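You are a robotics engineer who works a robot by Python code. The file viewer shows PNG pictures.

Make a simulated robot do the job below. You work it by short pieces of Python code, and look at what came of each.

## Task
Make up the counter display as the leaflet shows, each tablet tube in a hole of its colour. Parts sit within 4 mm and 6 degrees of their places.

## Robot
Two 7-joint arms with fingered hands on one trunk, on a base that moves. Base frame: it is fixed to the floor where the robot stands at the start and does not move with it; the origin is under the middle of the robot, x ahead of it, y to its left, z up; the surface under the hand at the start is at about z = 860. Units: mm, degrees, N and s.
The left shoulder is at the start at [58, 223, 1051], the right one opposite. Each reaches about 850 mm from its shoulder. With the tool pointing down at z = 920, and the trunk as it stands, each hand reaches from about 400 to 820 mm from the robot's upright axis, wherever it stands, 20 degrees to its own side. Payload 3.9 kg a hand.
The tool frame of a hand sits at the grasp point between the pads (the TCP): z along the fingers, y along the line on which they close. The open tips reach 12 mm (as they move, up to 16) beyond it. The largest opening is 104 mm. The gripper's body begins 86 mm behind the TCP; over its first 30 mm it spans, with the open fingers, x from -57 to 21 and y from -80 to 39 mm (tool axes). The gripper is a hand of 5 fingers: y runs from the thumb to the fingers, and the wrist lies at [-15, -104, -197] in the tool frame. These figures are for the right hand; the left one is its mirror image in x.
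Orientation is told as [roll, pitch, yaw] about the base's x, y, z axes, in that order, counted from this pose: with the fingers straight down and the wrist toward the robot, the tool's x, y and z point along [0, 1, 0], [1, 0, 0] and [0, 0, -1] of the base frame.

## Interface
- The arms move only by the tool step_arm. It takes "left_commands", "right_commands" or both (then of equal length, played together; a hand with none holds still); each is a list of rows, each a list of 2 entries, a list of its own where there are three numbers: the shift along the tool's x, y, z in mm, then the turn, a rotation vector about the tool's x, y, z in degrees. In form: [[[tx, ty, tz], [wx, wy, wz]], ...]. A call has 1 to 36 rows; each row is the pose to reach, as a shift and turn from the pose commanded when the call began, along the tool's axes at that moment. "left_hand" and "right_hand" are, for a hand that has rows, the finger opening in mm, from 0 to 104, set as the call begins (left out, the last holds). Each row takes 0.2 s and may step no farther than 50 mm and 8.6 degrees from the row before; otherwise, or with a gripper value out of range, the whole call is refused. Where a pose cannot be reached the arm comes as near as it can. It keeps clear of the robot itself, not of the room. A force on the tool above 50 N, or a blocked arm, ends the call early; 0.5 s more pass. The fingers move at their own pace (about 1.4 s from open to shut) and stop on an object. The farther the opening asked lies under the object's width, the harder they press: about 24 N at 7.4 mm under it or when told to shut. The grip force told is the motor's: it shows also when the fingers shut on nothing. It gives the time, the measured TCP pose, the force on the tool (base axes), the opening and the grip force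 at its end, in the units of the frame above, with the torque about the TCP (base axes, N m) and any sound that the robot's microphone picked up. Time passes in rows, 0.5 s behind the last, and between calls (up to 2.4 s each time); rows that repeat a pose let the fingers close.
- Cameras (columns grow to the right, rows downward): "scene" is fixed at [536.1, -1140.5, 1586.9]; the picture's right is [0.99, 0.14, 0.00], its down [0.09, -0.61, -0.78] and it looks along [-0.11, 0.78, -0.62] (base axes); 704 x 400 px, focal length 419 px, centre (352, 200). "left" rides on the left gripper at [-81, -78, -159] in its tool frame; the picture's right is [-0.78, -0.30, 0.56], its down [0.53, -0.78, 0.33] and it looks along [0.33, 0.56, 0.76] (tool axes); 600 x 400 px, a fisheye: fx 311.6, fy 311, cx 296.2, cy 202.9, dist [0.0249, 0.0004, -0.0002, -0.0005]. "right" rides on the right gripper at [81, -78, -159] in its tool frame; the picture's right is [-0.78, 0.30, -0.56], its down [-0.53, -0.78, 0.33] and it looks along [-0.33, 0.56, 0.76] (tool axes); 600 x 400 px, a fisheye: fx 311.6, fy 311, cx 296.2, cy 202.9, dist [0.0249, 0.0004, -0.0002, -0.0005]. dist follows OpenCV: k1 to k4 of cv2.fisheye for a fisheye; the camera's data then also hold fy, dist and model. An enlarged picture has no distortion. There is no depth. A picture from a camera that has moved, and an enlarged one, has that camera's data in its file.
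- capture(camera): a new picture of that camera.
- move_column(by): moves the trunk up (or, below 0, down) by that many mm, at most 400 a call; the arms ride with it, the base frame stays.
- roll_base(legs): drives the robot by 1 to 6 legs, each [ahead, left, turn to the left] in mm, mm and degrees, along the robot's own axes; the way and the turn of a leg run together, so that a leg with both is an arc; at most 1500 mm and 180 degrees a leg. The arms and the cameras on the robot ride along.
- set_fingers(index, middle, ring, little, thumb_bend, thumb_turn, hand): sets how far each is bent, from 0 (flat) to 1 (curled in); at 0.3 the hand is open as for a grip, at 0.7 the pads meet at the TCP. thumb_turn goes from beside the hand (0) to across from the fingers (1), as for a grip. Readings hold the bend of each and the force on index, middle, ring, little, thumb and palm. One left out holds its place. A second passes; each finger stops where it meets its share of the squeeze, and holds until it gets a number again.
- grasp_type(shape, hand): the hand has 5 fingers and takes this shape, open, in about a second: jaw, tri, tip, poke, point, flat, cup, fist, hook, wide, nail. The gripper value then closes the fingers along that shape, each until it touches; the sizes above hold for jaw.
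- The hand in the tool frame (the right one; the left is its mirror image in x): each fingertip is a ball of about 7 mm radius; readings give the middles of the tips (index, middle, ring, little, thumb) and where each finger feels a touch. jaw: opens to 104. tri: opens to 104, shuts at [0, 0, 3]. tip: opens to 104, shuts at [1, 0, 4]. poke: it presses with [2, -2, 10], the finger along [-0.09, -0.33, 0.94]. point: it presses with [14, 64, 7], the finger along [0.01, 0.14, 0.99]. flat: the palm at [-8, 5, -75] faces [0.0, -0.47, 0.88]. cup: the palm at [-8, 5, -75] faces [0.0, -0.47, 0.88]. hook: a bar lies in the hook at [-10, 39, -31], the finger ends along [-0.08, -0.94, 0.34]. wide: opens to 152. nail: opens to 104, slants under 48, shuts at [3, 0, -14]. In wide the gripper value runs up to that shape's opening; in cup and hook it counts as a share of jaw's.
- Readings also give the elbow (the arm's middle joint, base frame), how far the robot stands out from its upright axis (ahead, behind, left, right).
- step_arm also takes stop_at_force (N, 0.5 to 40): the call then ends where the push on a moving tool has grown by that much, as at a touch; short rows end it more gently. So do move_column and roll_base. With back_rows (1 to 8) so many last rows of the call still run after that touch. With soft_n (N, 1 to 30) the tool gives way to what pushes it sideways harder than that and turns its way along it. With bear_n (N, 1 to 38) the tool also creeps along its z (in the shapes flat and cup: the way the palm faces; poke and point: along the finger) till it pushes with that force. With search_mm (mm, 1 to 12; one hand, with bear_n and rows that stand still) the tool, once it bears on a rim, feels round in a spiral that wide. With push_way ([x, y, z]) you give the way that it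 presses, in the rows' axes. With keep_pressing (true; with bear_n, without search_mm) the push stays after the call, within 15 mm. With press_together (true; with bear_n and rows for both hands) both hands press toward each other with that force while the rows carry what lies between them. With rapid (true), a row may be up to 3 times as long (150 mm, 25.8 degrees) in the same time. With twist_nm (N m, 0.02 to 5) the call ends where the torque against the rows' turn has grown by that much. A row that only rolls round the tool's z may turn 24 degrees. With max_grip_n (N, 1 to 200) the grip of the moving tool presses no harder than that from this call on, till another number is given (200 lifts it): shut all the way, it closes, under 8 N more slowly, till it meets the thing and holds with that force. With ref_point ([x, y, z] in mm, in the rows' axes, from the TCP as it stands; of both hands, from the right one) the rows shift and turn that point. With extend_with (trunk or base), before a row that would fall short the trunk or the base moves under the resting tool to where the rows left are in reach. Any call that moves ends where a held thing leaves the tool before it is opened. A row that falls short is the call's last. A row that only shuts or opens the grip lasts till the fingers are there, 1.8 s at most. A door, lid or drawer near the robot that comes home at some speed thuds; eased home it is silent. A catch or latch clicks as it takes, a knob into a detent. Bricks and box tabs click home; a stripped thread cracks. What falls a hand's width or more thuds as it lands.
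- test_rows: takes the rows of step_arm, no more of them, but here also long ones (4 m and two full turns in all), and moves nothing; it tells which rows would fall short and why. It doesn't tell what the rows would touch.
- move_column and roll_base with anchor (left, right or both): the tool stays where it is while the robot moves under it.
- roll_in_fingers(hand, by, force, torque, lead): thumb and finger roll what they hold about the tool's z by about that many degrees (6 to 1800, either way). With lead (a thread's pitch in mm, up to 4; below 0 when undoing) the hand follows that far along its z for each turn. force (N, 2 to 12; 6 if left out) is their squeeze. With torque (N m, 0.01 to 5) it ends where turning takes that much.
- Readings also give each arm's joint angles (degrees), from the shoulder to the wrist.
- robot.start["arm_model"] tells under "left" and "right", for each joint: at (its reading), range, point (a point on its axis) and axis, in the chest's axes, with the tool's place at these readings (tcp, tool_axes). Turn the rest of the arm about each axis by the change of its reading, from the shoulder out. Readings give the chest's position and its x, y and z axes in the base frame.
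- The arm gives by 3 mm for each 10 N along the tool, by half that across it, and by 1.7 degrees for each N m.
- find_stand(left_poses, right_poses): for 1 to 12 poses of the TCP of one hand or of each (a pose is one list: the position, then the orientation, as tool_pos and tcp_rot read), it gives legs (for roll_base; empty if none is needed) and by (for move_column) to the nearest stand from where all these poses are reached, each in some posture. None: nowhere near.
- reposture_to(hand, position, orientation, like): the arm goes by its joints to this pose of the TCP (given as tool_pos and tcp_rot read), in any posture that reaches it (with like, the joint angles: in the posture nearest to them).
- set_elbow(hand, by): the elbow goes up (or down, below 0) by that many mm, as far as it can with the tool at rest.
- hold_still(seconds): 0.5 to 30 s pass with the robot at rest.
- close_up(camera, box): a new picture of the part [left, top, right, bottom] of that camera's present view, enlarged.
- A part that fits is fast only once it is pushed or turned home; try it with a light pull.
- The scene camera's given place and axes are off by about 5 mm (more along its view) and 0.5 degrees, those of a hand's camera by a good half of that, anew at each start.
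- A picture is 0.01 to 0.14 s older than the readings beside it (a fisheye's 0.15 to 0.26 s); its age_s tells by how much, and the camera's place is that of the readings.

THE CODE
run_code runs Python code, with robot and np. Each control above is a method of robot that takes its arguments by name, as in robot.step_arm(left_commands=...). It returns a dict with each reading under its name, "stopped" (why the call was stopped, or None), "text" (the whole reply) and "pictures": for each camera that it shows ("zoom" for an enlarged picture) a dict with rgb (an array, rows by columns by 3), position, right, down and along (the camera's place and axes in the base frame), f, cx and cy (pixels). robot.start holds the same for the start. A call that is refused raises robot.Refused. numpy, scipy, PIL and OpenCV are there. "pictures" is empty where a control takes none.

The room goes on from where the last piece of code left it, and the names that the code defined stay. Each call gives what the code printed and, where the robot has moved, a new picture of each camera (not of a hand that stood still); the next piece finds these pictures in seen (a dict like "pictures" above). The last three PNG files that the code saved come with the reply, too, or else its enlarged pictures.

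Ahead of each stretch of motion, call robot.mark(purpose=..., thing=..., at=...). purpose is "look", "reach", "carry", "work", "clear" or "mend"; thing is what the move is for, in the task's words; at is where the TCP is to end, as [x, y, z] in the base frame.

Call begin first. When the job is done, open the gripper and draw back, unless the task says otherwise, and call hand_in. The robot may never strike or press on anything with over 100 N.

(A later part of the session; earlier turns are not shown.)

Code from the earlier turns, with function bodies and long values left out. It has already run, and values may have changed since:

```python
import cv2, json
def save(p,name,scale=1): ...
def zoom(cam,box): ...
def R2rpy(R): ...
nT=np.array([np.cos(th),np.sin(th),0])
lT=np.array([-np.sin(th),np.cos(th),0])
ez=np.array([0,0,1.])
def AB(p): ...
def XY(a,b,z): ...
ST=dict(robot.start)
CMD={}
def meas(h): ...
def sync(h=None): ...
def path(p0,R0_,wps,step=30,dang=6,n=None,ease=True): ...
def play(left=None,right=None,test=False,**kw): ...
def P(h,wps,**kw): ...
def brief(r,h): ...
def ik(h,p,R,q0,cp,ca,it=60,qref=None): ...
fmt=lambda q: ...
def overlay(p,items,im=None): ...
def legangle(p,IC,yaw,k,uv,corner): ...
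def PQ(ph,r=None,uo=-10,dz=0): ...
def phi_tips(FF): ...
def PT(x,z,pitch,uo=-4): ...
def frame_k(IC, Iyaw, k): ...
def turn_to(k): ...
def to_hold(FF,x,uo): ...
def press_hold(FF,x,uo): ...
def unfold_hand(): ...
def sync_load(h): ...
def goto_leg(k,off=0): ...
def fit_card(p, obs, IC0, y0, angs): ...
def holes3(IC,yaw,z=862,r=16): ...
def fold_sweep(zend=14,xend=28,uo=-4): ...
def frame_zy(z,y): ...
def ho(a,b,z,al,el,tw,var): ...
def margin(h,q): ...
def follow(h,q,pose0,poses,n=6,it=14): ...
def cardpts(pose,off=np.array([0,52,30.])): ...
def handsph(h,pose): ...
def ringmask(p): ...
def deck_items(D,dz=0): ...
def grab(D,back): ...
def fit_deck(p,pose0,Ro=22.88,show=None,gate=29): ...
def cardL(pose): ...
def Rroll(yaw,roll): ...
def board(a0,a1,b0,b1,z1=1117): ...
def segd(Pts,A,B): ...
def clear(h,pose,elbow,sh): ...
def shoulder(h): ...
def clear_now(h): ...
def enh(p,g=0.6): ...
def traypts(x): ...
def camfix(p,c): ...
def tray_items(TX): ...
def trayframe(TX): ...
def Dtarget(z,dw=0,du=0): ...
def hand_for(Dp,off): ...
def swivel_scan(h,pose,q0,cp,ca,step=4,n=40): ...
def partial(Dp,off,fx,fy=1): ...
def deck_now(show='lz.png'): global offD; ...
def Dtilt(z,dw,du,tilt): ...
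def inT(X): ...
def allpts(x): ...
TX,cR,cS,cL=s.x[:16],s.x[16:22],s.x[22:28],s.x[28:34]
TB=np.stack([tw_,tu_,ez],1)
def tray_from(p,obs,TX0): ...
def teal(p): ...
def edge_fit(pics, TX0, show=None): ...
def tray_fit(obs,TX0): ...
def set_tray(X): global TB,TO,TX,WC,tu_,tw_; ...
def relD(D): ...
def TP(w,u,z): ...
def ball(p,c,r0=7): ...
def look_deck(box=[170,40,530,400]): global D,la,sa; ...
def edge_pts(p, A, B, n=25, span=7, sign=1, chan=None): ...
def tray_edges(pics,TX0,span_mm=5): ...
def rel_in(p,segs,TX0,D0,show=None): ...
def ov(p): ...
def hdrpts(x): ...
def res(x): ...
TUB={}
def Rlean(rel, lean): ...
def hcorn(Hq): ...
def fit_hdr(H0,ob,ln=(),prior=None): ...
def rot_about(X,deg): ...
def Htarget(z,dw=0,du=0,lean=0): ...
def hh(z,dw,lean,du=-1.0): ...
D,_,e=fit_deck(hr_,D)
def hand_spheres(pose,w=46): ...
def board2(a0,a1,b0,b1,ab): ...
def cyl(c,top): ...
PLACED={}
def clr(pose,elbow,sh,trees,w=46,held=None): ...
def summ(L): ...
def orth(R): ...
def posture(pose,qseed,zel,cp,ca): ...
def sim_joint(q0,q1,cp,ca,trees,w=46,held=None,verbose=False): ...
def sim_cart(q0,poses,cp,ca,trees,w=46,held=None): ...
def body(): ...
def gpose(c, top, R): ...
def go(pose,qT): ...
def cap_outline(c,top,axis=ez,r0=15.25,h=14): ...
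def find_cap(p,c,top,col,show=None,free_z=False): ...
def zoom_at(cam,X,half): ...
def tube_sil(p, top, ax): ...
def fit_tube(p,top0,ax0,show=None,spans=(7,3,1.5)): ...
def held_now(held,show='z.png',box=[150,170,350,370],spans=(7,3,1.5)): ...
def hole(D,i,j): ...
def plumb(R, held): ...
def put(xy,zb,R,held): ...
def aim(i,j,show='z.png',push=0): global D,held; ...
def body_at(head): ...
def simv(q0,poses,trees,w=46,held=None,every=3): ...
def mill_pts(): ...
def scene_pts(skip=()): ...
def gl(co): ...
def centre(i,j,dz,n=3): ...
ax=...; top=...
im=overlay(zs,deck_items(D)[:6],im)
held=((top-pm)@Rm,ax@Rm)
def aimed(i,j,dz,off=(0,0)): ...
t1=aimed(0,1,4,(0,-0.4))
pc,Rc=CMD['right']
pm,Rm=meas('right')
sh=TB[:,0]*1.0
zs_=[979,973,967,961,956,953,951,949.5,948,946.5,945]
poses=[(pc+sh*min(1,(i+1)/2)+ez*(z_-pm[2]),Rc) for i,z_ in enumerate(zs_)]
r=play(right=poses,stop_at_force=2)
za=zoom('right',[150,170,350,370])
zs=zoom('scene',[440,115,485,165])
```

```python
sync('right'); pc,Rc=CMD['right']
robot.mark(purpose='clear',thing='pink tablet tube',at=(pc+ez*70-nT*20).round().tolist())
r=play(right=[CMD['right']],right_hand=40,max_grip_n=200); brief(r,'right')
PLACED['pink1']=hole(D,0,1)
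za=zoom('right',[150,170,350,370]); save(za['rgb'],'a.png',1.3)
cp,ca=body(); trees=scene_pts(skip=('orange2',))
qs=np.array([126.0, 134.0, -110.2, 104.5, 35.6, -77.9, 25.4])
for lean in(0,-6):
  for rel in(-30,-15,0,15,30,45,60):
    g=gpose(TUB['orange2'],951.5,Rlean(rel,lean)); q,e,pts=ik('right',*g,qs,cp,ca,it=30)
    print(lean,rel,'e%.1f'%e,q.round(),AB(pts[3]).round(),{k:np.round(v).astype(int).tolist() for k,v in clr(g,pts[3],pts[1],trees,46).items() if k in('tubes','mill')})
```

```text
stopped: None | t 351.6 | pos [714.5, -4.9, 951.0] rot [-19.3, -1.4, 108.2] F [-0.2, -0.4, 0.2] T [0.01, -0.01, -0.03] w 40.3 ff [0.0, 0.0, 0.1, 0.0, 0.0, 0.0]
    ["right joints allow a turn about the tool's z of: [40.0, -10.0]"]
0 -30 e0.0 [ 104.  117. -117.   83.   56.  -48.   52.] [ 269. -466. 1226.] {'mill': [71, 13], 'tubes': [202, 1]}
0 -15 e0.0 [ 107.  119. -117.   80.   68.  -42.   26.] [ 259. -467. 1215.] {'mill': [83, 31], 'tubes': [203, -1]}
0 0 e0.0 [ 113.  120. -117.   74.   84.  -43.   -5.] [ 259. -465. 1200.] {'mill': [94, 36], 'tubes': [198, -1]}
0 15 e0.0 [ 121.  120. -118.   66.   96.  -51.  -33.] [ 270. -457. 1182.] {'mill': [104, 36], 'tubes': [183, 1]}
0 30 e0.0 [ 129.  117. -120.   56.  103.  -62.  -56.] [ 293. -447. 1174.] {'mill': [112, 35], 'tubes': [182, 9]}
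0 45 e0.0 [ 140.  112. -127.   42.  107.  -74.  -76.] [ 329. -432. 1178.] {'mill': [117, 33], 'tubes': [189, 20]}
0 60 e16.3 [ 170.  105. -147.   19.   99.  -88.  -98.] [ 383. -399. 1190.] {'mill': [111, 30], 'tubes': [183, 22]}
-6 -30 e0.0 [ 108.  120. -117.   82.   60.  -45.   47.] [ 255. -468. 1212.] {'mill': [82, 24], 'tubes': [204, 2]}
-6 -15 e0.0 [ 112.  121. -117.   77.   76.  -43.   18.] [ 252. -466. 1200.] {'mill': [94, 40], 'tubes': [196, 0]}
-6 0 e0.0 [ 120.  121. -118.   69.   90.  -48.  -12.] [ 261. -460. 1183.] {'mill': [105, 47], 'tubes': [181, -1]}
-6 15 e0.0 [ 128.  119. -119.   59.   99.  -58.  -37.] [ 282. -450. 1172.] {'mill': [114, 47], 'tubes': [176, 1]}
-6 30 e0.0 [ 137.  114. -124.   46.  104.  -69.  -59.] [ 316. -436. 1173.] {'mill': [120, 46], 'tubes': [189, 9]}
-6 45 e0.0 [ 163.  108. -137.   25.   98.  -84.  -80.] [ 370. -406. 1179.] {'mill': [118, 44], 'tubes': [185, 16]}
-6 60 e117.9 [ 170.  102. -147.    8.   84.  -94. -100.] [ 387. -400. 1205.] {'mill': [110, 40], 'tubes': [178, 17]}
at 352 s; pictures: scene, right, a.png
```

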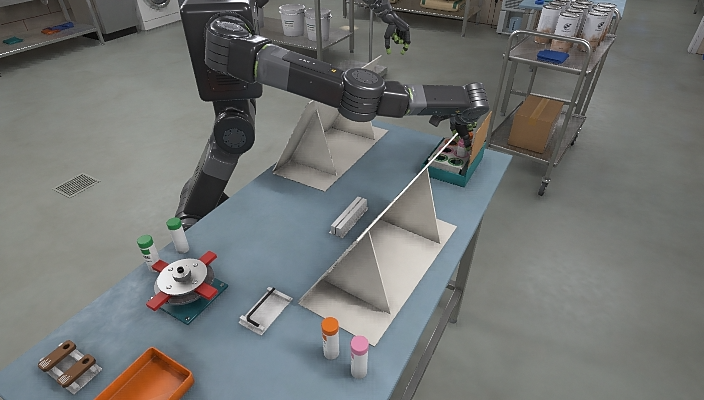

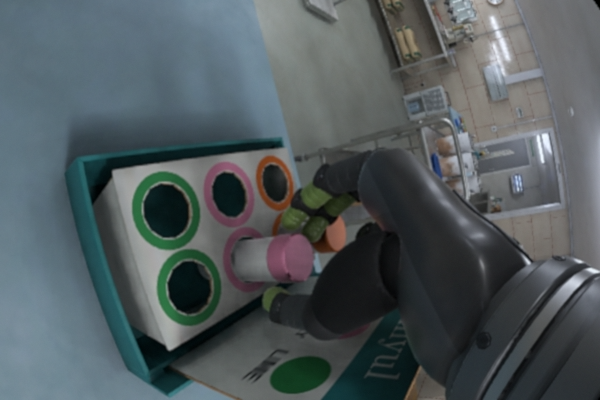

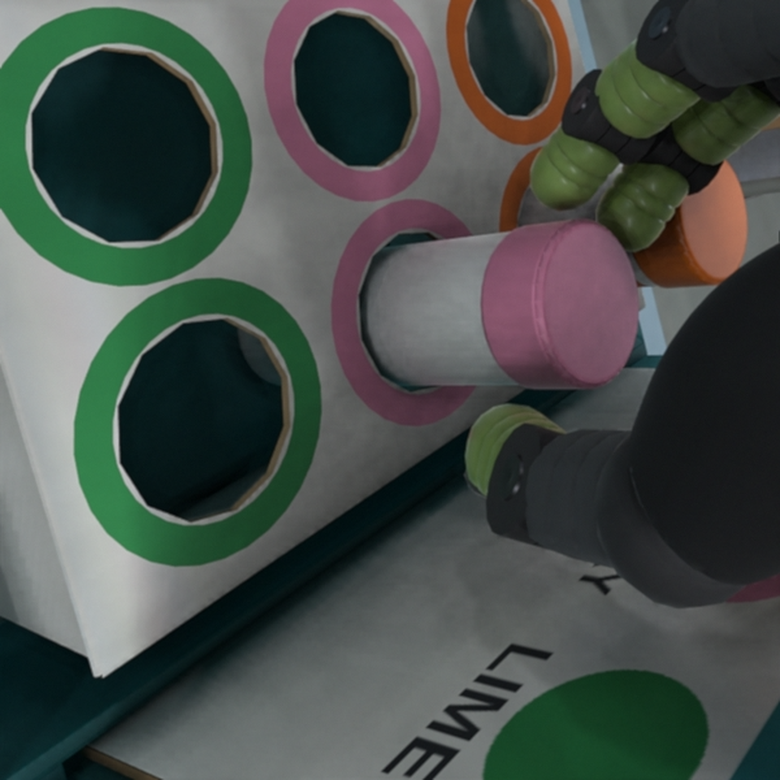

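```python
pc,Rc=CMD['right']
rise=P('right',[(pc+ez*25,Rc),(pc+ez*70-nT*22-lT*8,Rc)],n=4)
Rg=Rlean(30,0); g=gpose(TUB['orange2'],951.5,Rg); pre=(g[0]+ez*55,Rg)
wps=[(XY(595,195,1085),Rlean(108,14)),(XY(560,60,1120),Rlean(76,8)),(XY(555,-100,1125),Rlean(48,4)),(XY(560,-330,1110),Rlean(30,0)),(XY(605,-485,1062),Rg),pre]
poses=path(*rise[-1],wps,step=45,dang=7.5)+[pre]
print(len(rise),len(poses))
q1=simv(ST['right_joint angles'],rise,scene_pts(),40,every=1)
simv(q1,poses,scene_pts(),46)
print(play(right=rise+poses,test=True))
```

```text
4 30
0 [666. 258. 966.] e0 q [ 77.  28. -82.  40. 121. -62. -99.] el [ 492.  -76. 1200.] {'own': 66, 'mill': 72, 'hdr': 13, 'tubes': 5, 'low': 45}
1 [661. 256. 987.] e0 q [ 78.  31. -83.  45. 120. -61. -95.] el [ 497.  -90. 1211.] {'own': 74, 'mill': 78, 'hdr': 21, 'tubes': 23, 'low': 66}
2 [ 651.  253. 1007.] e0 q [ 80.  34. -84.  52. 119. -61. -90.] el [ 501. -106. 1221.] {'own': 83, 'mill': 87, 'hdr': 31, 'tubes': 43, 'low': 86}
3 [ 644.  250. 1021.] e0 q [ 82.  36. -84.  56. 119. -60. -87.] el [ 503. -115. 1227.] {'own': 89, 'mill': 94, 'hdr': 38, 'tubes': 57, 'low': 100}
{'own': (66, 244), 'mill': (72, 106), 'hdr': (82, 13), 'tubes': (180, 5), 'low': (201, 45)}
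0 [ 637.  243. 1030.] e0 q [ 83.  38. -85.  62. 117. -58. -81.] el [ 506. -131. 1234.] {'own': 97, 'mill': 101, 'hdr': 46, 'tubes': 68, 'low': 109}
3 [ 610.  212. 1065.] e0 q [ 89.  48. -91.  80. 109. -53. -55.] el [ 507. -182. 1264.] {'own': 121, 'mill': 136, 'hdr': 84, 'tubes': 111, 'low': 144}
6 [ 585.  157. 1095.] e0 q [ 97.  58. -96.  98.  98. -51. -26.] el [ 494. -244. 1289.] {'own': 143, 'mill': 150, 'hdr': 128, 'tubes': 156, 'low': 174}
9 [ 565.   78. 1115.] e0 q [103.  72. -97. 114.  87. -56.  -0.] el [ 463. -317. 1292.] {'own': 159, 'mill': 126, 'hdr': 160, 'tubes': 213, 'low': 203}
12 [ 557.  -31. 1123.] e0 q [107.  91. -96. 125.  82. -64.  14.] el [ 397. -400. 1269.] {'own': 162, 'mill': 99, 'hdr': 229, 'tubes': 294, 'low': 220}
15 [ 556. -153. 1122.] e0 q [110. 111. -93. 127.  84. -71.  11.] el [ 303. -456. 1232.] {'own': 171, 'mill': 85, 'hdr': 328, 'tubes': 238, 'low': 219}
18 [ 559. -275. 1114.] e0 q [110. 126. -90. 118.  89. -73.  -4.] el [ 225. -472. 1206.] {'own': 171, 'mill': 69, 'hdr': 439, 'tubes': 198, 'low': 212}
21 [ 576. -384. 1093.] e0 q [111. 130. -90. 101.  93. -74. -21.] el [ 206. -473. 1196.] {'own': 171, 'mill': 37, 'hdr': 537, 'tubes': 168, 'low': 204}
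24 [ 602. -473. 1066.] e0 q [114. 126. -92.  79.  96. -75. -40.] el [ 231. -470. 1196.] {'own': 171, 'mill': 11, 'hdr': 611, 'tubes': 105, 'low': 183}
27 [ 646. -487. 1017.] e0 q [ 120.  118. -104.   64.   99.  -69.  -48.] el [ 276. -458. 1194.] {'own': 171, 'mill': 18, 'hdr': 611, 'tubes': 54, 'low': 160}
29 [ 659. -487. 1003.] e0 q [ 122.  116. -109.   60.  101.  -67.  -51.] el [ 290. -454. 1194.] {'own': 171, 'mill': 27, 'hdr': 611, 'tubes': 43, 'low': 157}
{'own': (97, 161), 'mill': (101, 9), 'hdr': (153, 46), 'tubes': (187, 43), 'low': (199, 109)}
every row is in reach
right fingertips at the last pose, as now bent (base frame): [[457.0, -683.0, 996.0], [461.0, -700.0, 996.0], [429.0, -722.0, 1056.0], [429.0, -733.0, 1064.0], [405.0, -700.0, 997.0]]
at 352 s; pictures: scene
```

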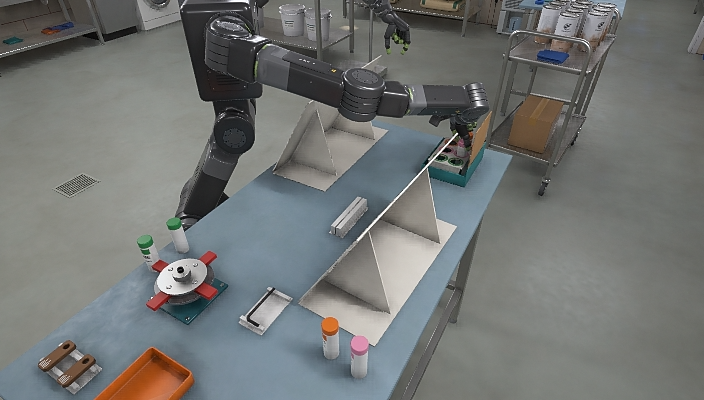

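```python
pre=(g[0]+ez*55-lT*14,Rg)
wps=[(XY(595,195,1085),Rlean(108,14)),(XY(560,60,1120),Rlean(76,8)),(XY(552,-100,1125),Rlean(48,4)),(XY(550,-330,1112),Rlean(30,0)),(XY(568,-470,1088),Rg),(XY(620,-522,1045),Rg),pre]
poses=path(*rise[-1],wps,step=45,dang=7.5)+[pre]
res_=sim_cart(q1,poses,cp,ca,scene_pts(),46); print(len(poses),res_)
t=play(right=rise+poses,test=True); print(t)
assert t.startswith('every row') and res_[0]['mill'][1]>=28
r=play(right=rise); brief(r,'right'); assert not r['stopped']
robot.mark(purpose='reach',thing='second orange tablet tube',at=g[0].round().tolist())
r=play(right=poses,right_hand=46); brief(r,'right'); print(r['right_joint angles'],AB(r['right_elbow']),(meas('right')[0]-pre[0]).round(1))
z=zoom_at('right',TUB['orange2'],55); c,f=find_cap(z,TUB['orange2'],951.5,'o','z.png'); print(c,f,c-TUB['orange2'])
```

```text
31 ({'own': (97, 161), 'mill': (101, 33), 'hdr': (153, 46), 'tubes': (183, 41), 'low': (200, 109)}, array([ 123.6,  115.1, -108.5,   55.5,  100.8,  -68.6,  -53.7]), array([ 296., -452., 1194.]))
every row is in reach
right fingertips at the last pose, as now bent (base frame): [[452.0, -696.0, 996.0], [455.0, -713.0, 996.0], [424.0, -735.0, 1056.0], [424.0, -746.0, 1064.0], [400.0, -713.0, 997.0]]
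stopped: None | t 352.9 | pos [690.6, -3.8, 1020.8] rot [-19.3, -1.4, 108.1] F [0.0, 0.3, -0.9] T [0.0, -0.02, 0.0] w 40.4 ff [0.0, 0.1, 0.1, 0.0, 0.0, 0.1]
    ["right joints allow a turn about the tool's z of: [40.0, -40.0]"]
stopped: None | t 360.1 | pos [428.1, -707.3, 999.6] rot [0.2, 0.0, 8.3] F [0.0, -0.9, 0.0] T [0.01, 0.0, 0.01] w 45.6 ff [0.1, 0.0, 0.0, 0.0, 0.0, 0.1]
    ["right joints allow a turn about the tool's z of: [170.0, -20.0]"]
[121.7, 115.2, -108.8, 56.2, 102.5, -67.3, -53.5] [ 294.1 -451.9 1198.4] [ 0.1  1.4 -3.4]
[ 435.1 -695.6  951.5] 0.84 [1.9 0.  0. ]
at 360 s; pictures: scene, right, z.png
```

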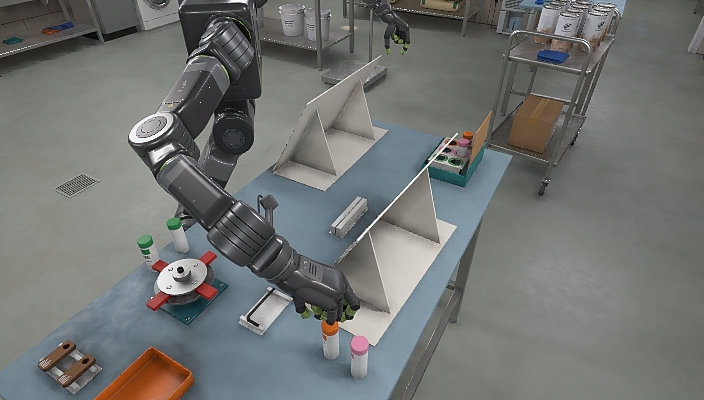

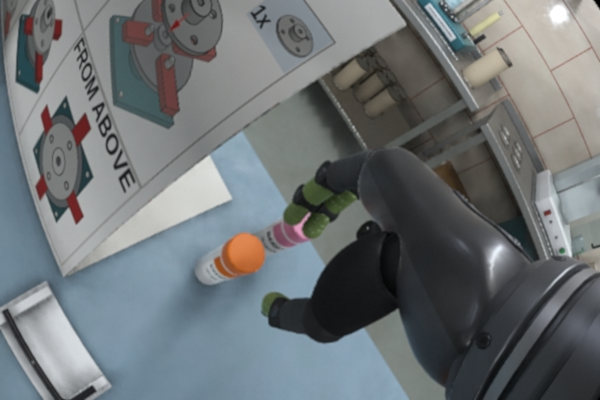

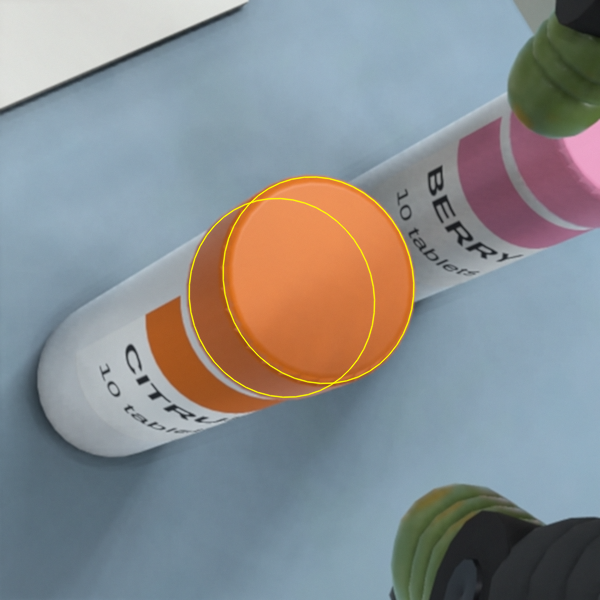

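```python
TUB['orange2']=(TUB['orange2']+c)/2
sag=CMD['right'][0]-meas('right')[0]
g=gpose(TUB['orange2'],951.5,Rg); gc=(g[0]+sag,Rg)
poses=P('right',[(gc[0]+ez*22,Rg),gc],n=5)+[gc]
print(sim_cart(ST['right_joint angles'],poses,cp,ca,scene_pts(skip=('orange2',)),46)[0])
r=play(right=poses); brief(r,'right'); assert not r['stopped']
err=meas('right')[0]-g[0]; print(err.round(1)); assert np.abs(err).max()<3
r=play(right=[CMD['right']],right_hand=20,max_grip_n=9); brief(r,'right'); print(r['right_fingertips'],r['right_touch'])
p,R=meas('right'); held=((TUB['orange2']-p)@R,-ez@R)
h2=held_now(held)
```

```text
{'own': (171, 426), 'mill': (113, 32), 'hdr': (611, 626), 'tubes': (188, 8), 'low': (179, 126)}
stopped: None | t 361.5 | pos [433.9, -697.8, 948.3] rot [0.3, 0.0, 8.3] F [0.0, 0.6, -0.4] T [0.02, 0.02, -0.01] w 45.6 ff [0.0, 0.1, 0.1, 0.0, 0.0, 0.0]
    ["right joints allow a turn about the tool's z of: [170.0, -20.0]"]
[-0.2 -2.2  0.3]
stopped: None | t 362.9 | pos [434.0, -697.7, 948.6] rot [0.3, 0.1, 8.3] F [-0.5, -0.1, 0.1] T [-0.02, -0.01, -0.01] w 28.0 ff [3.5, 2.4, 0.0, 0.0, 5.7, 0.1]
    ["right joints allow a turn about the tool's z of: [170.0, -20.0]"]
[[8.3, 21.4, 4.0], [-9.3, 19.8, 3.3], [-24.8, -7.0, -60.4], [-35.6, -8.0, -66.8], [-0.7, -19.0, 2.8]] [[8.4, 16.1, 4.5], [-5.6, 14.8, 2.7], None, None, [1.5, -13.9, 2.1]]
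tube fit 0.88 95 top in tool [ 2.3  3.  -3.6] tilt (w,u) deg [-0.8 -1. ] bottom shift vs prior [ 0.9 -0.   0.7]
at 363 s; pictures: scene, right, z.png
```

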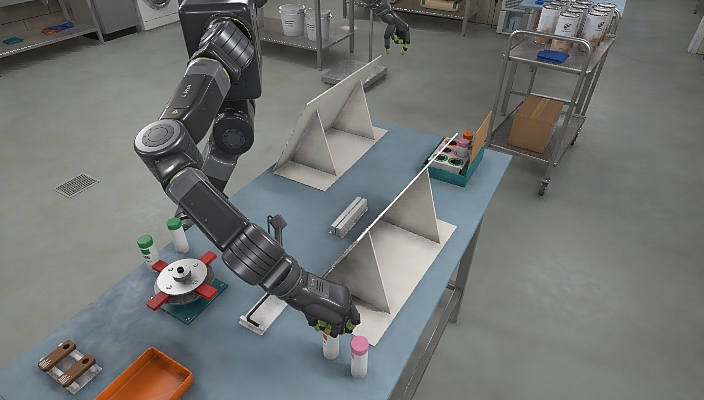

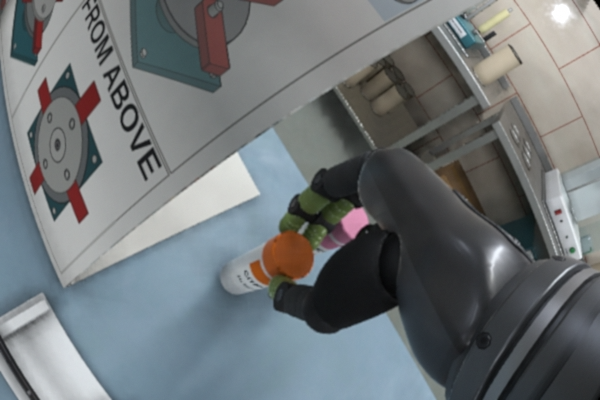

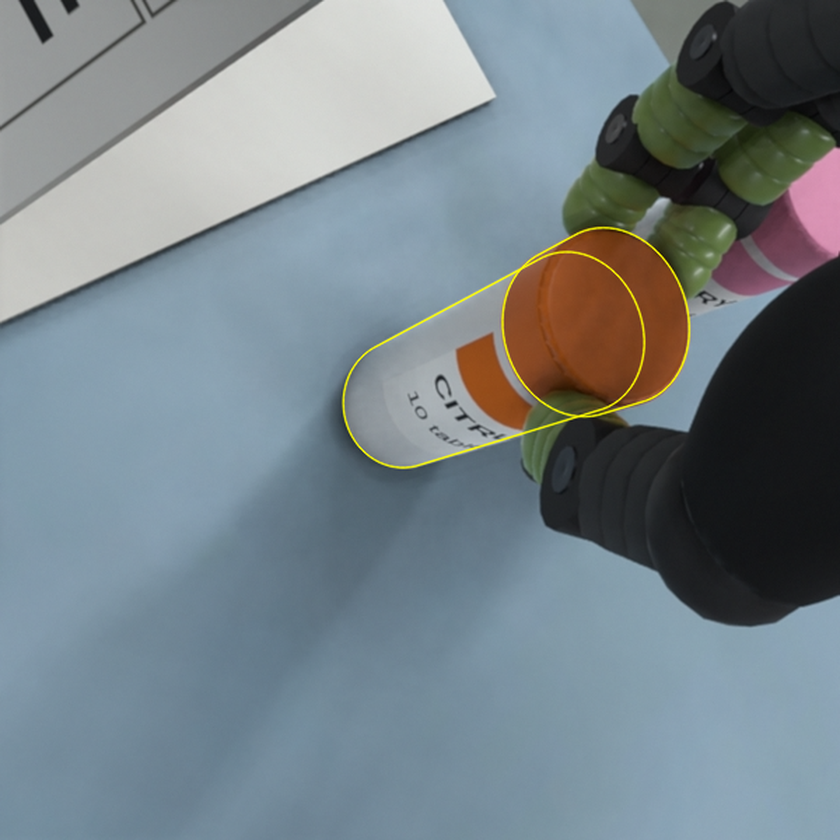

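```python
held=(h2[0],(h2[1]+held[1])/np.linalg.norm(h2[1]+held[1])); p,R=CMD['right']
Rp=plumb(Rlean(58,0),held); hl=hole(D,-1,-1); hov=put(hl,919,Rp,held)
print(R2rpy(Rp).round(1),hov[0].round(1),AB(hov[0]).round())
wps=[(p+ez*30-lT*4,R),(XY(625,-520,1045),Rg),(XY(560,-475,1092),Rg),(XY(535,-330,1118),Rlean(30,0)),(XY(540,-100,1125),Rlean(38,0)),(XY(555,100,1110),Rlean(50,0)),(XY(590,250,1068),Rlean(58,0)),(hov[0]+ez*25-nT*8-lT*4,Rp),hov]
poses=P('right',wps,step=45,dang=7.5); poses+=[hov]
print(len(poses)); simv(ST['right_joint angles'],poses,scene_pts(skip=('orange2',)),30,held)
pe=put(hl,hl[2]-45.3,Rp,held); print([{k:np.round(v).astype(int).tolist() for k,v in clr(pe,XY(500,-130,1230),shoulder('right'),scene_pts(skip=('orange2',)),w).items() if k in('hdr','tubes')} for w in(28,40)])
print(play(right=poses,test=True))
```

```text
[ 0.5 -0.5 36.4] [ 684.5   57.9 1007.3] [ 615.  306. 1007.]
31
0 [ 660. -491.  970.] e0 q [ 125.  116. -116.   56.  104.  -63.  -55.] el [ 294. -451. 1188.] {'own': 171, 'mill': 35, 'hdr': 611, 'tubes': 20, 'low': 126}
3 [ 631. -515. 1033.] e0 q [116. 119. -98.  60. 101. -72. -52.] el [ 271. -462. 1204.] {'own': 171, 'mill': 45, 'hdr': 611, 'tubes': 63, 'low': 115}
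6 [ 566. -479. 1088.] e0 q [109. 130. -86.  84.  99. -78. -39.] el [ 200. -475. 1204.] {'own': 171, 'mill': 44, 'hdr': 611, 'tubes': 135, 'low': 113}
9 [ 542. -372. 1110.] e0 q [107. 134. -85. 109.  95. -75. -18.] el [ 177. -476. 1206.] {'own': 171, 'mill': 55, 'hdr': 542, 'tubes': 196, 'low': 137}
12 [ 537. -249. 1120.] e0 q [105. 127. -86. 125.  89. -72.   5.] el [ 217. -476. 1221.] {'own': 171, 'mill': 71, 'hdr': 430, 'tubes': 213, 'low': 128}
15 [ 540. -121. 1124.] e0 q [103. 108. -88. 132.  80. -70.  27.] el [ 318. -450. 1249.] {'own': 171, 'mill': 77, 'hdr': 316, 'tubes': 256, 'low': 129}
18 [ 548.    5. 1117.] e0 q [101.  84. -91. 127.  73. -68.  41.] el [ 424. -373. 1276.] {'own': 166, 'mill': 73, 'hdr': 213, 'tubes': 255, 'low': 137}
21 [ 560.  122. 1104.] e0 q [ 98.  63. -93. 114.  70. -64.  44.] el [ 485. -271. 1288.] {'own': 149, 'mill': 133, 'hdr': 139, 'tubes': 150, 'low': 100}
24 [ 583.  219. 1077.] e0 q [ 94.  47. -94.  96.  71. -58.  38.] el [ 507. -177. 1281.] {'own': 127, 'mill': 189, 'hdr': 103, 'tubes': 65, 'low': 65}
27 [ 603.  290. 1040.] e0 q [ 89.  34. -94.  78.  72. -52.  32.] el [ 504. -104. 1262.] {'own': 103, 'mill': 170, 'hdr': 68, 'tubes': 34, 'low': 28}
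30 [ 615.  306. 1007.] e0 q [ 86.  30. -95.  71.  72. -48.  29.] el [ 500.  -84. 1244.] {'own': 90, 'mill': 158, 'hdr': 44, 'tubes': 20, 'low': -3}
{'own': (90, 158, 198), 'mill': (121, 35, 36), 'hdr': (173, 44, 79), 'tubes': (193, 20, 20), 'low': (190, 89, -3)}
[{'hdr': [134, 34], 'tubes': [167, 9]}, {'hdr': [134, 34], 'tubes': [167, 10]}]
every row is in reach
right fingertips at the last pose, as now bent (base frame): [[695.0, 77.0, 1003.0], [705.0, 62.0, 1004.0], [693.0, 32.0, 1067.0], [698.0, 23.0, 1073.0], [668.0, 46.0, 1004.0]]
at 363 s; pictures: scene
```

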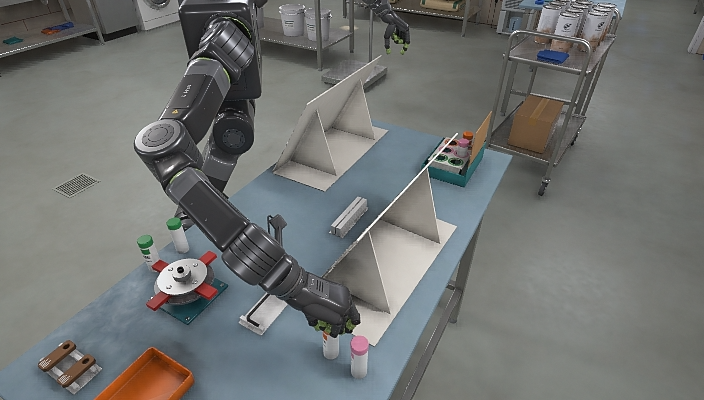

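```python
robot.mark(purpose='carry',thing='second orange tablet tube',at=(hov[0]-ez*56).round().tolist())
r=play(right=poses); brief(r,'right'); print(r['right_joint angles'],AB(r['right_elbow']),(meas('right')[0]-hov[0]).round(1))
assert not r['stopped']
hl,top,ax=aim(-1,-1)
zs=zoom('scene',[425,110,485,175]); save(zs['rgb'],'b.png',1.5)
```

```text
stopped: None | t 370.1 | pos [684.4, 57.4, 1006.8] rot [0.4, -0.6, 36.4] F [-0.1, -0.7, -0.8] T [-0.04, -0.04, 0.03] w 25.9 ff [4.6, 3.2, 0.1, 0.0, 7.4, 0.0]
    ["right joints allow a turn about the tool's z of: [100.0, -60.0]"]
[86.4, 30.8, -95.5, 71.8, 71.7, -47.8, 30.2] [ 501.7  -89.8 1245.2] [-0.1 -0.5 -0.5]
deck 0.54 (array([-2.5,  1.3, 50.3]), array([-0.4,  0.2,  0. ])) | tube 0.94 68 tilt [-0.7  0.5] foot - hole (w,u,z) [-1.6 -1.2  7.2] foot vs prior [-1.1 -0.1 -0.7]
at 370 s; pictures: scene, right, z.png, b.png
```

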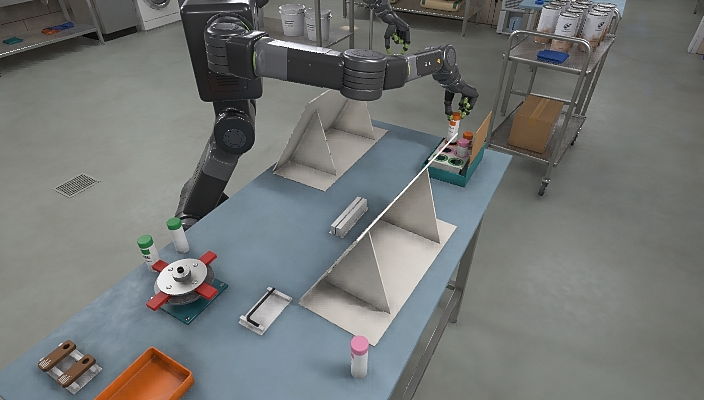

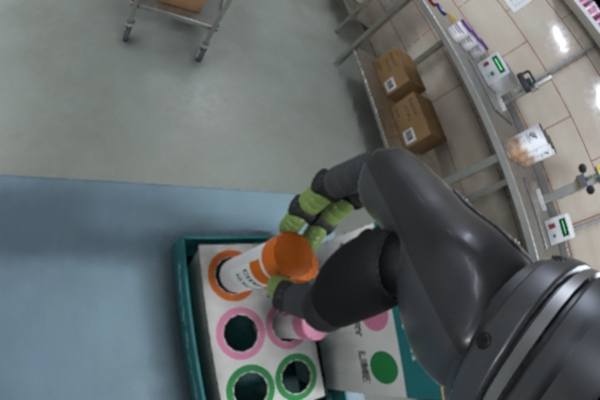

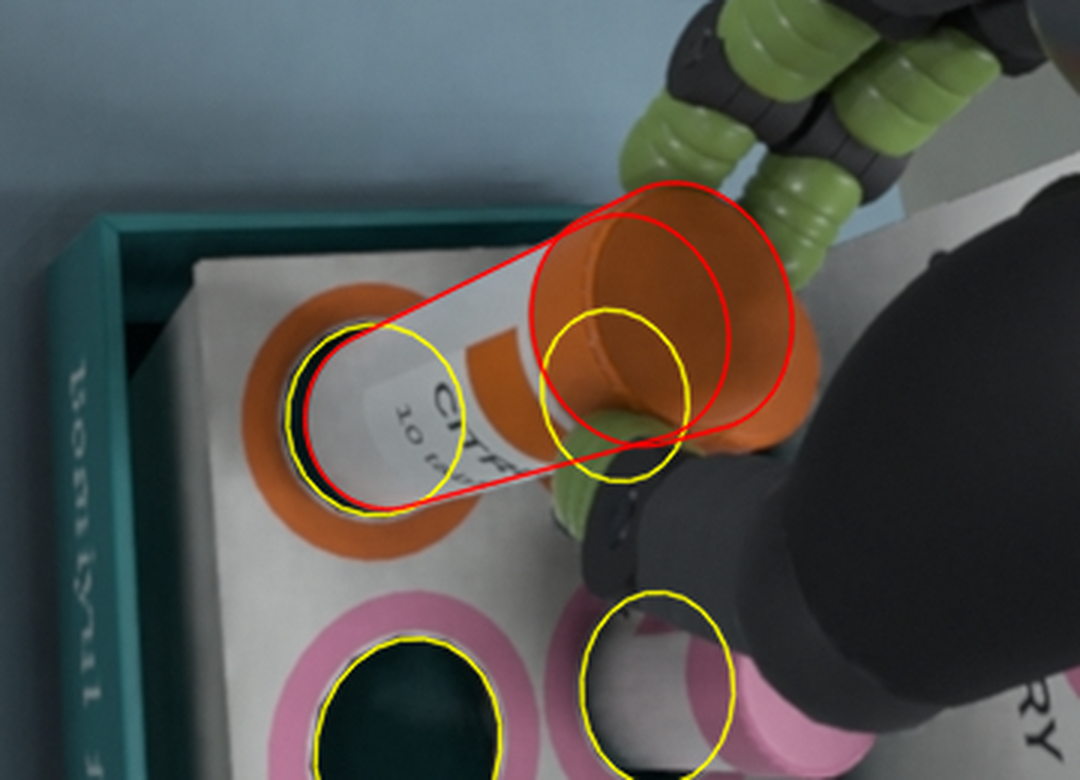

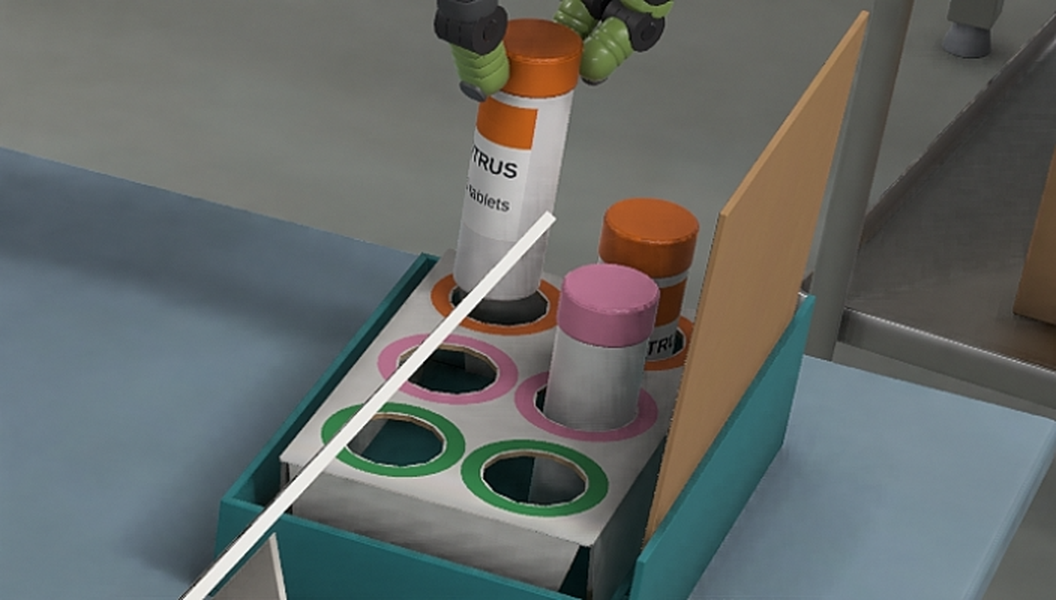

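```python
t1=aimed(-1,-1,4,(-0.2,-0.2))
poses=P('right',[t1],n=2)+[(t1[0]-ez*d_,t1[1]) for d_ in(1.5,4,7,11,16)]
r=play(right=poses,stop_at_force=1.5); brief(r,'right')
za=zoom('right',[170,190,330,350]); save(za['rgb'],'a.png',1.3)
zs=zoom('scene',[425,110,485,175]); save(zs['rgb'],'b.png',1.5)
```

```text
stopped: None | t 371.9 | pos [684.3, 59.4, 988.5] rot [-0.4, -0.4, 36.3] F [-0.2, -0.2, 0.0] T [-0.01, 0.0, 0.0] w 25.9 ff [4.5, 3.3, 0.0, 0.1, 7.3, 0.0]
    ["right joints allow a turn about the tool's z of: [100.0, -60.0]"]
at 372 s; pictures: scene, right, a.png, b.png
```

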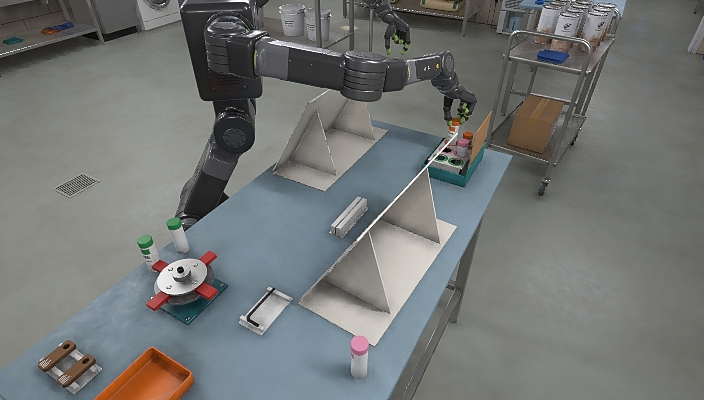

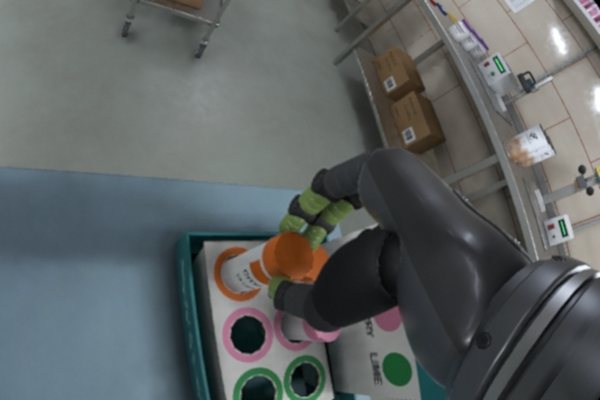

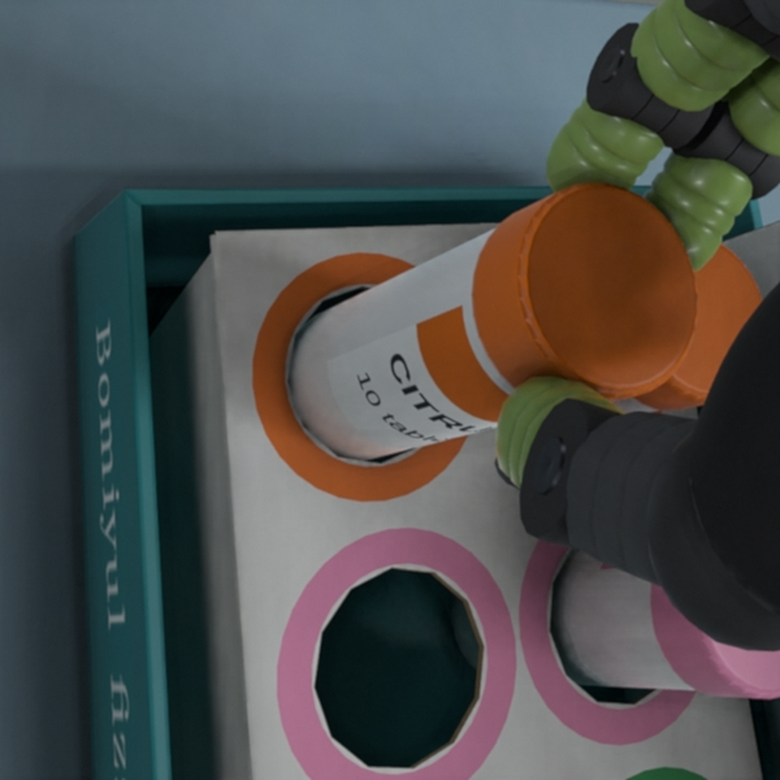

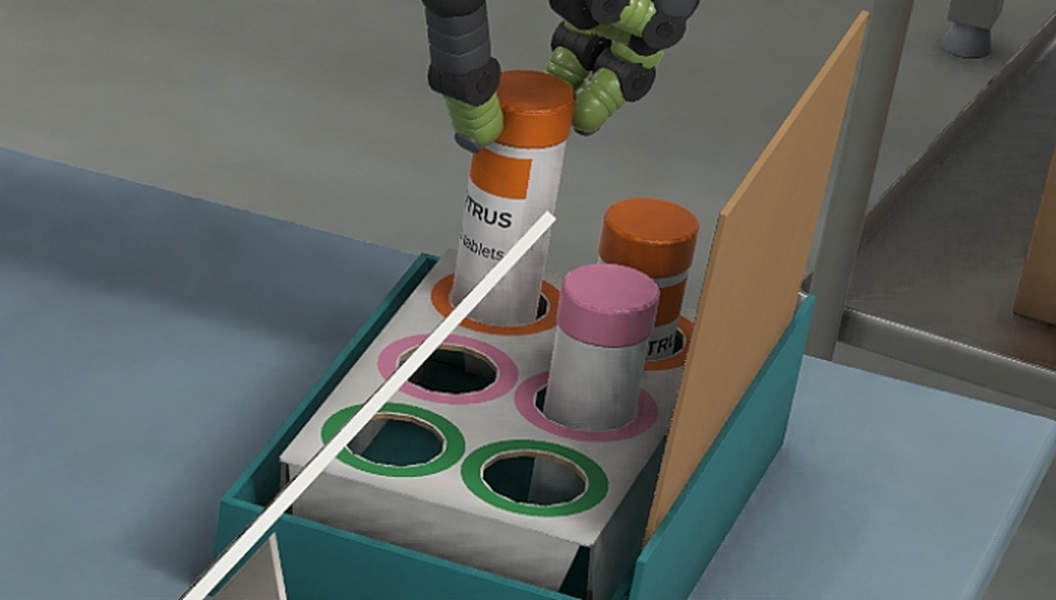

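```python
def lower(zf,sh):
    pc,Rc=CMD['right']; pm,Rm=meas('right')
    zs_=list(np.linspace(pm[2],zf+5,7)[1:])+[zf+2.5,zf+1,zf-0.5,zf-2,zf-3.5,zf-5]
    poses=[(pc+sh*min(1,(i+1)/2)+ez*(z_-pm[2]),Rc) for i,z_ in enumerate(zs_)]
    r=play(right=poses,stop_at_force=2); brief(r,'right'); print(AB(r['right_elbow'])); return r
r=lower(951,TB[:,0]*1.0)
za=zoom('right',[170,190,350,370]); save(za['rgb'],'a.png',1.3)
zs=zoom('scene',[425,110,485,175]); save(zs['rgb'],'b.png',1.5)
```

```text
stopped: stopped in row 11 (right hand): the force on the tool changed by as much as was asked; the commanded pose now lies on the row's line, as far along as the tool got | t 374.7 | pos [685.0, 58.7, 950.4] rot [-0.3, -0.6, 36.4] F [-0.2, 0.3, 0.5] T [-0.02, -0.03, 0.01] w 25.3 ff [4.1, 3.8, 0.1, 0.0, 7.7, 0.1]
    ["right joints allow a turn about the tool's z of: [90.0, -50.0]", "stopped in row 11 (right hand): the force on the tool changed by as much as was asked; the commanded pose now lies on the row's line, as far along as the tool got"]
[ 495.8  -78.5 1220.2]
at 375 s; pictures: scene, right, a.png, b.png
```

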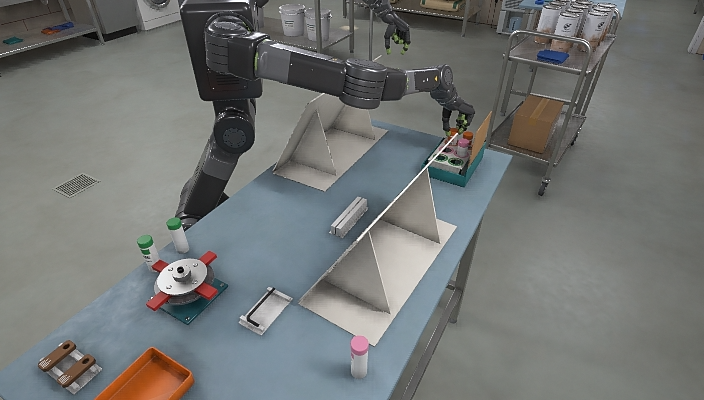

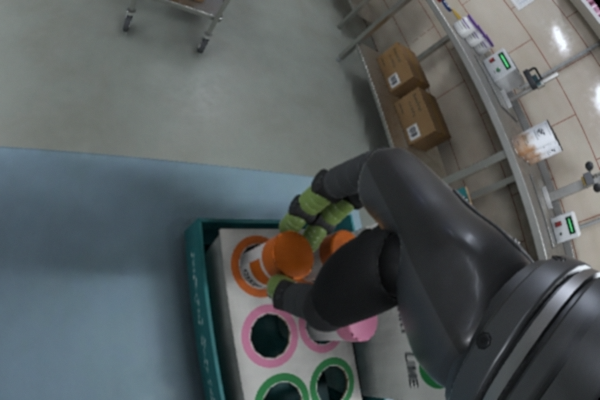

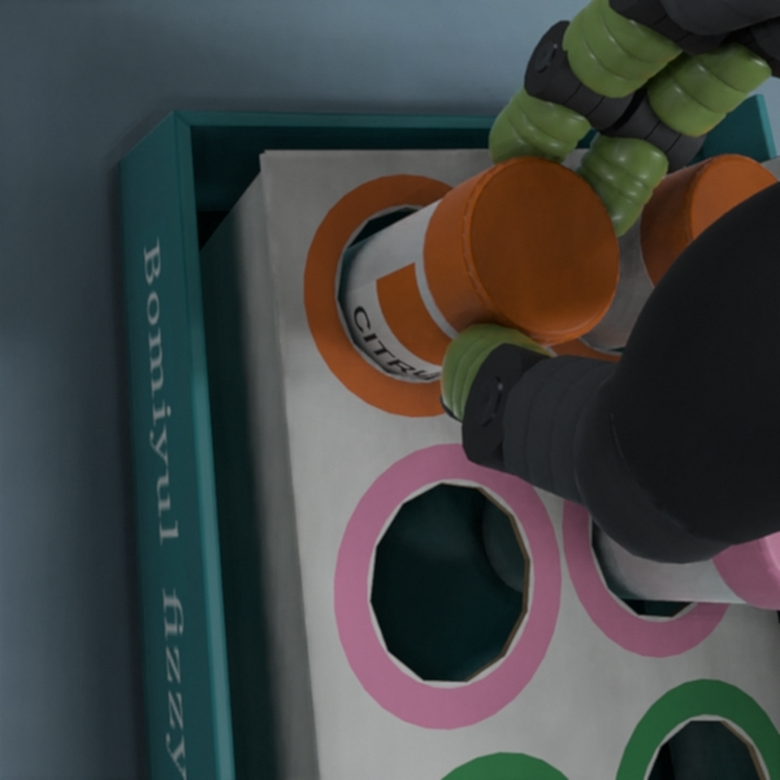

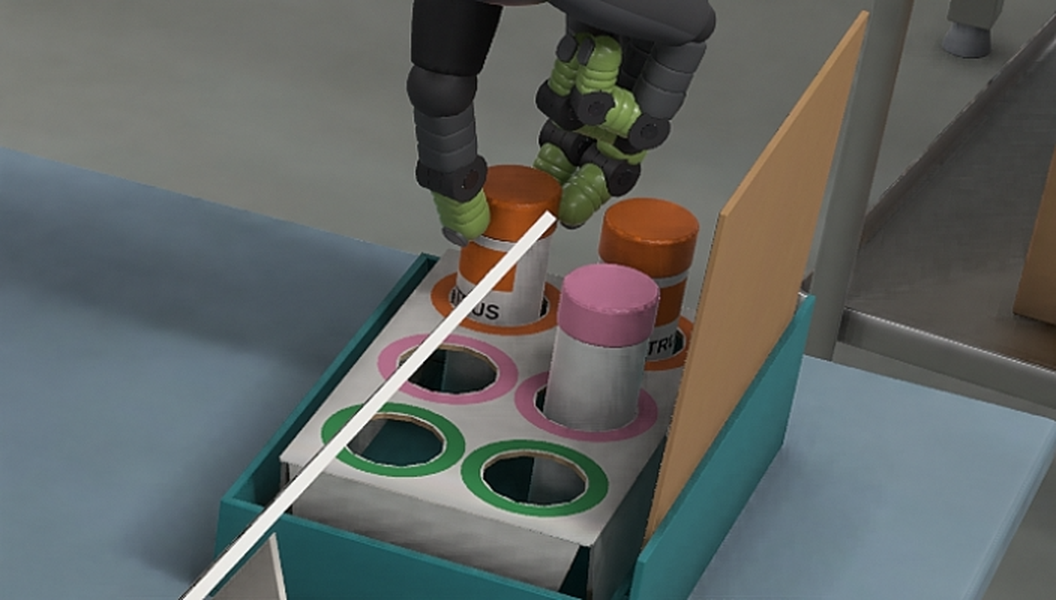

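```python
sync('right'); pc,Rc=CMD['right']
robot.mark(purpose='clear',thing='second orange tablet tube',at=(pc+ez*70-nT*15).round().tolist())
r=play(right=[CMD['right']],right_hand=42,max_grip_n=200); brief(r,'right')
PLACED['orange2']=hole(D,-1,-1)
za=zoom('right',[170,190,350,370]); save(za['rgb'],'a.png',1.2)
cp,ca=body(); trees=scene_pts(skip=('pink2',))
qs=np.array([121.7, 115.2, -108.8, 56.2, 102.5, -67.3, -53.5])
for rel in(-15,0,10,20,30):
    g=gpose(TUB['pink2'],951.5,Rlean(rel,0)); q,e,pts=ik('right',*g,qs,cp,ca,it=10)
    print(rel,'e%.1f'%e,q.round(),AB(pts[3]).round(),{k:np.round(v).astype(int).tolist() for k,v in clr(g,pts[3],pts[1],trees,46).items() if k in('tubes','mill')})
rise=P('right',[(pc+ez*25,Rc),(pc+ez*70-nT*15-lT*10,Rc)],n=4)
Rg=Rlean(12,0); g=gpose(TUB['pink2'],951.5,Rg); pre=(g[0]+ez*50-lT*14,Rg)
wps=[(XY(570,170,1085),Rlean(52,0)),(XY(552,-100,1125),Rlean(34,0)),(XY(550,-330,1112),Rlean(20,0)),(XY(570,-480,1085),Rlean(14,0)),(XY(635,-545,1040),Rg),pre]
poses=path(*rise[-1],wps,step=45,dang=7.5)+[pre]
q1=simv(ST['right_joint angles'],rise,scene_pts(),42,every=9)
simv(q1,poses+[(g[0]+ez*22,Rg),g],scene_pts(skip=('pink2',)),46)
print(len(poses))
```

```text
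stopped: None | t 376.4 | pos [685.0, 58.5, 950.0] rot [-0.3, -0.6, 36.4] F [0.6, -0.2, 0.5] T [0.05, 0.02, 0.0] w 41.8 ff [0.1, 0.0, 0.0, 0.0, 0.0, 0.0]
    ["right joints allow a turn about the tool's z of: [90.0, -50.0]"]
-15 e0.0 [ 115.  106. -128.   61.   81.  -39.   16.] [ 330. -441. 1225.] {'mill': [37, -19], 'tubes': [241, 409]}
0 e0.0 [ 125.  107. -132.   53.   96.  -42.  -16.] [ 333. -436. 1210.] {'mill': [56, -1], 'tubes': [229, 413]}
10 e0.0 [ 134.  106. -137.   46.  106.  -47.  -36.] [ 344. -429. 1204.] {'mill': [68, 9], 'tubes': [228, 418]}
20 e6.1 [ 146.  104. -147.   36.  115.  -54.  -54.] [ 363. -416. 1203.] {'mill': [79, 20], 'tubes': [237, 420]}
30 e31.3 [ 170.  105. -147.   21.   99.  -68.  -71.] [ 383. -398. 1192.] {'mill': [85, 34], 'tubes': [240, 414]}
0 [615. 307. 965.] e0 q [ 83.  29. -97.  68.  69. -44.  31.] el [ 496.  -77. 1227.] {'own': 80, 'mill': 148, 'hdr': 37, 'tubes': 6, 'low': 47}
3 [ 600.  297. 1020.] e0 q [ 88.  33. -96.  77.  69. -50.  34.] el [ 502.  -97. 1256.] {'own': 99, 'mill': 167, 'hdr': 62, 'tubes': 55, 'low': 102}
{'own': (80, 145), 'mill': (148, 208), 'hdr': (144, 37), 'tubes': (179, 6), 'low': (207, 47)}
0 [ 596.  281. 1029.] e0 q [ 89.  36. -96.  82.  68. -51.  37.] el [ 505. -114. 1261.] {'own': 105, 'mill': 169, 'hdr': 69, 'tubes': 63, 'low': 110}
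3 [ 581.  217. 1061.] e0 q [ 93.  47. -96.  97.  67. -57.  43.] el [ 506. -178. 1279.] {'own': 126, 'mill': 185, 'hdr': 94, 'tubes': 106, 'low': 142}
6 [ 567.  128. 1091.] e0 q [ 97.  62. -95. 113.  68. -62.  47.] el [ 488. -263. 1288.] {'own': 148, 'mill': 138, 'hdr': 119, 'tubes': 165, 'low': 172}
9 [ 560.   18. 1107.] e0 q [101.  81. -94. 125.  70. -67.  45.] el [ 434. -359. 1280.] {'own': 165, 'mill': 92, 'hdr': 186, 'tubes': 249, 'low': 211}
12 [ 552. -102. 1125.] e0 q [104. 103. -90. 131.  76. -71.  35.] el [ 342. -437. 1255.] {'own': 172, 'mill': 88, 'hdr': 289, 'tubes': 267, 'low': 221}
15 [ 551. -228. 1118.] e0 q [105. 123. -88. 127.  81. -71.  18.] el [ 240. -472. 1227.] {'own': 172, 'mill': 78, 'hdr': 402, 'tubes': 221, 'low': 216}
18 [ 553. -351. 1108.] e0 q [106. 133. -87. 114.  86. -71.   0.] el [ 181. -476. 1211.] {'own': 172, 'mill': 63, 'hdr': 519, 'tubes': 202, 'low': 220}
21 [ 568. -464. 1088.] e0 q [108. 134. -87.  94.  89. -71. -17.] el [ 180. -475. 1205.] {'own': 172, 'mill': 42, 'hdr': 611, 'tubes': 196, 'low': 198}
24 [ 624. -534. 1047.] e0 q [112. 123. -95.  68.  92. -66. -31.] el [ 243. -468. 1205.] {'own': 172, 'mill': 74, 'hdr': 611, 'tubes': 200, 'low': 173}
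27 [ 690. -523. 1014.] e0 q [ 120.  112. -109.   53.   96.  -59.  -35.] el [ 309. -448. 1211.] {'own': 172, 'mill': 68, 'hdr': 611, 'tubes': 221, 'low': 185}
30 [ 724. -510.  998.] e0 q [ 127.  105. -123.   44.  104.  -55.  -38.] el [ 346. -431. 1220.] {'own': 171, 'mill': 39, 'hdr': 611, 'tubes': 242, 'low': 202}
32 [ 724. -496.  948.] e0 q [ 134.  105. -139.   44.  110.  -47.  -40.] el [ 348. -427. 1207.] {'own': 170, 'mill': 11, 'hdr': 597, 'tubes': 232, 'low': 177}
{'own': (105, 145), 'mill': (70, 11), 'hdr': (204, 69), 'tubes': (195, 63), 'low': (200, 110)}
31
at 376 s; pictures: scene, right, a.png
```

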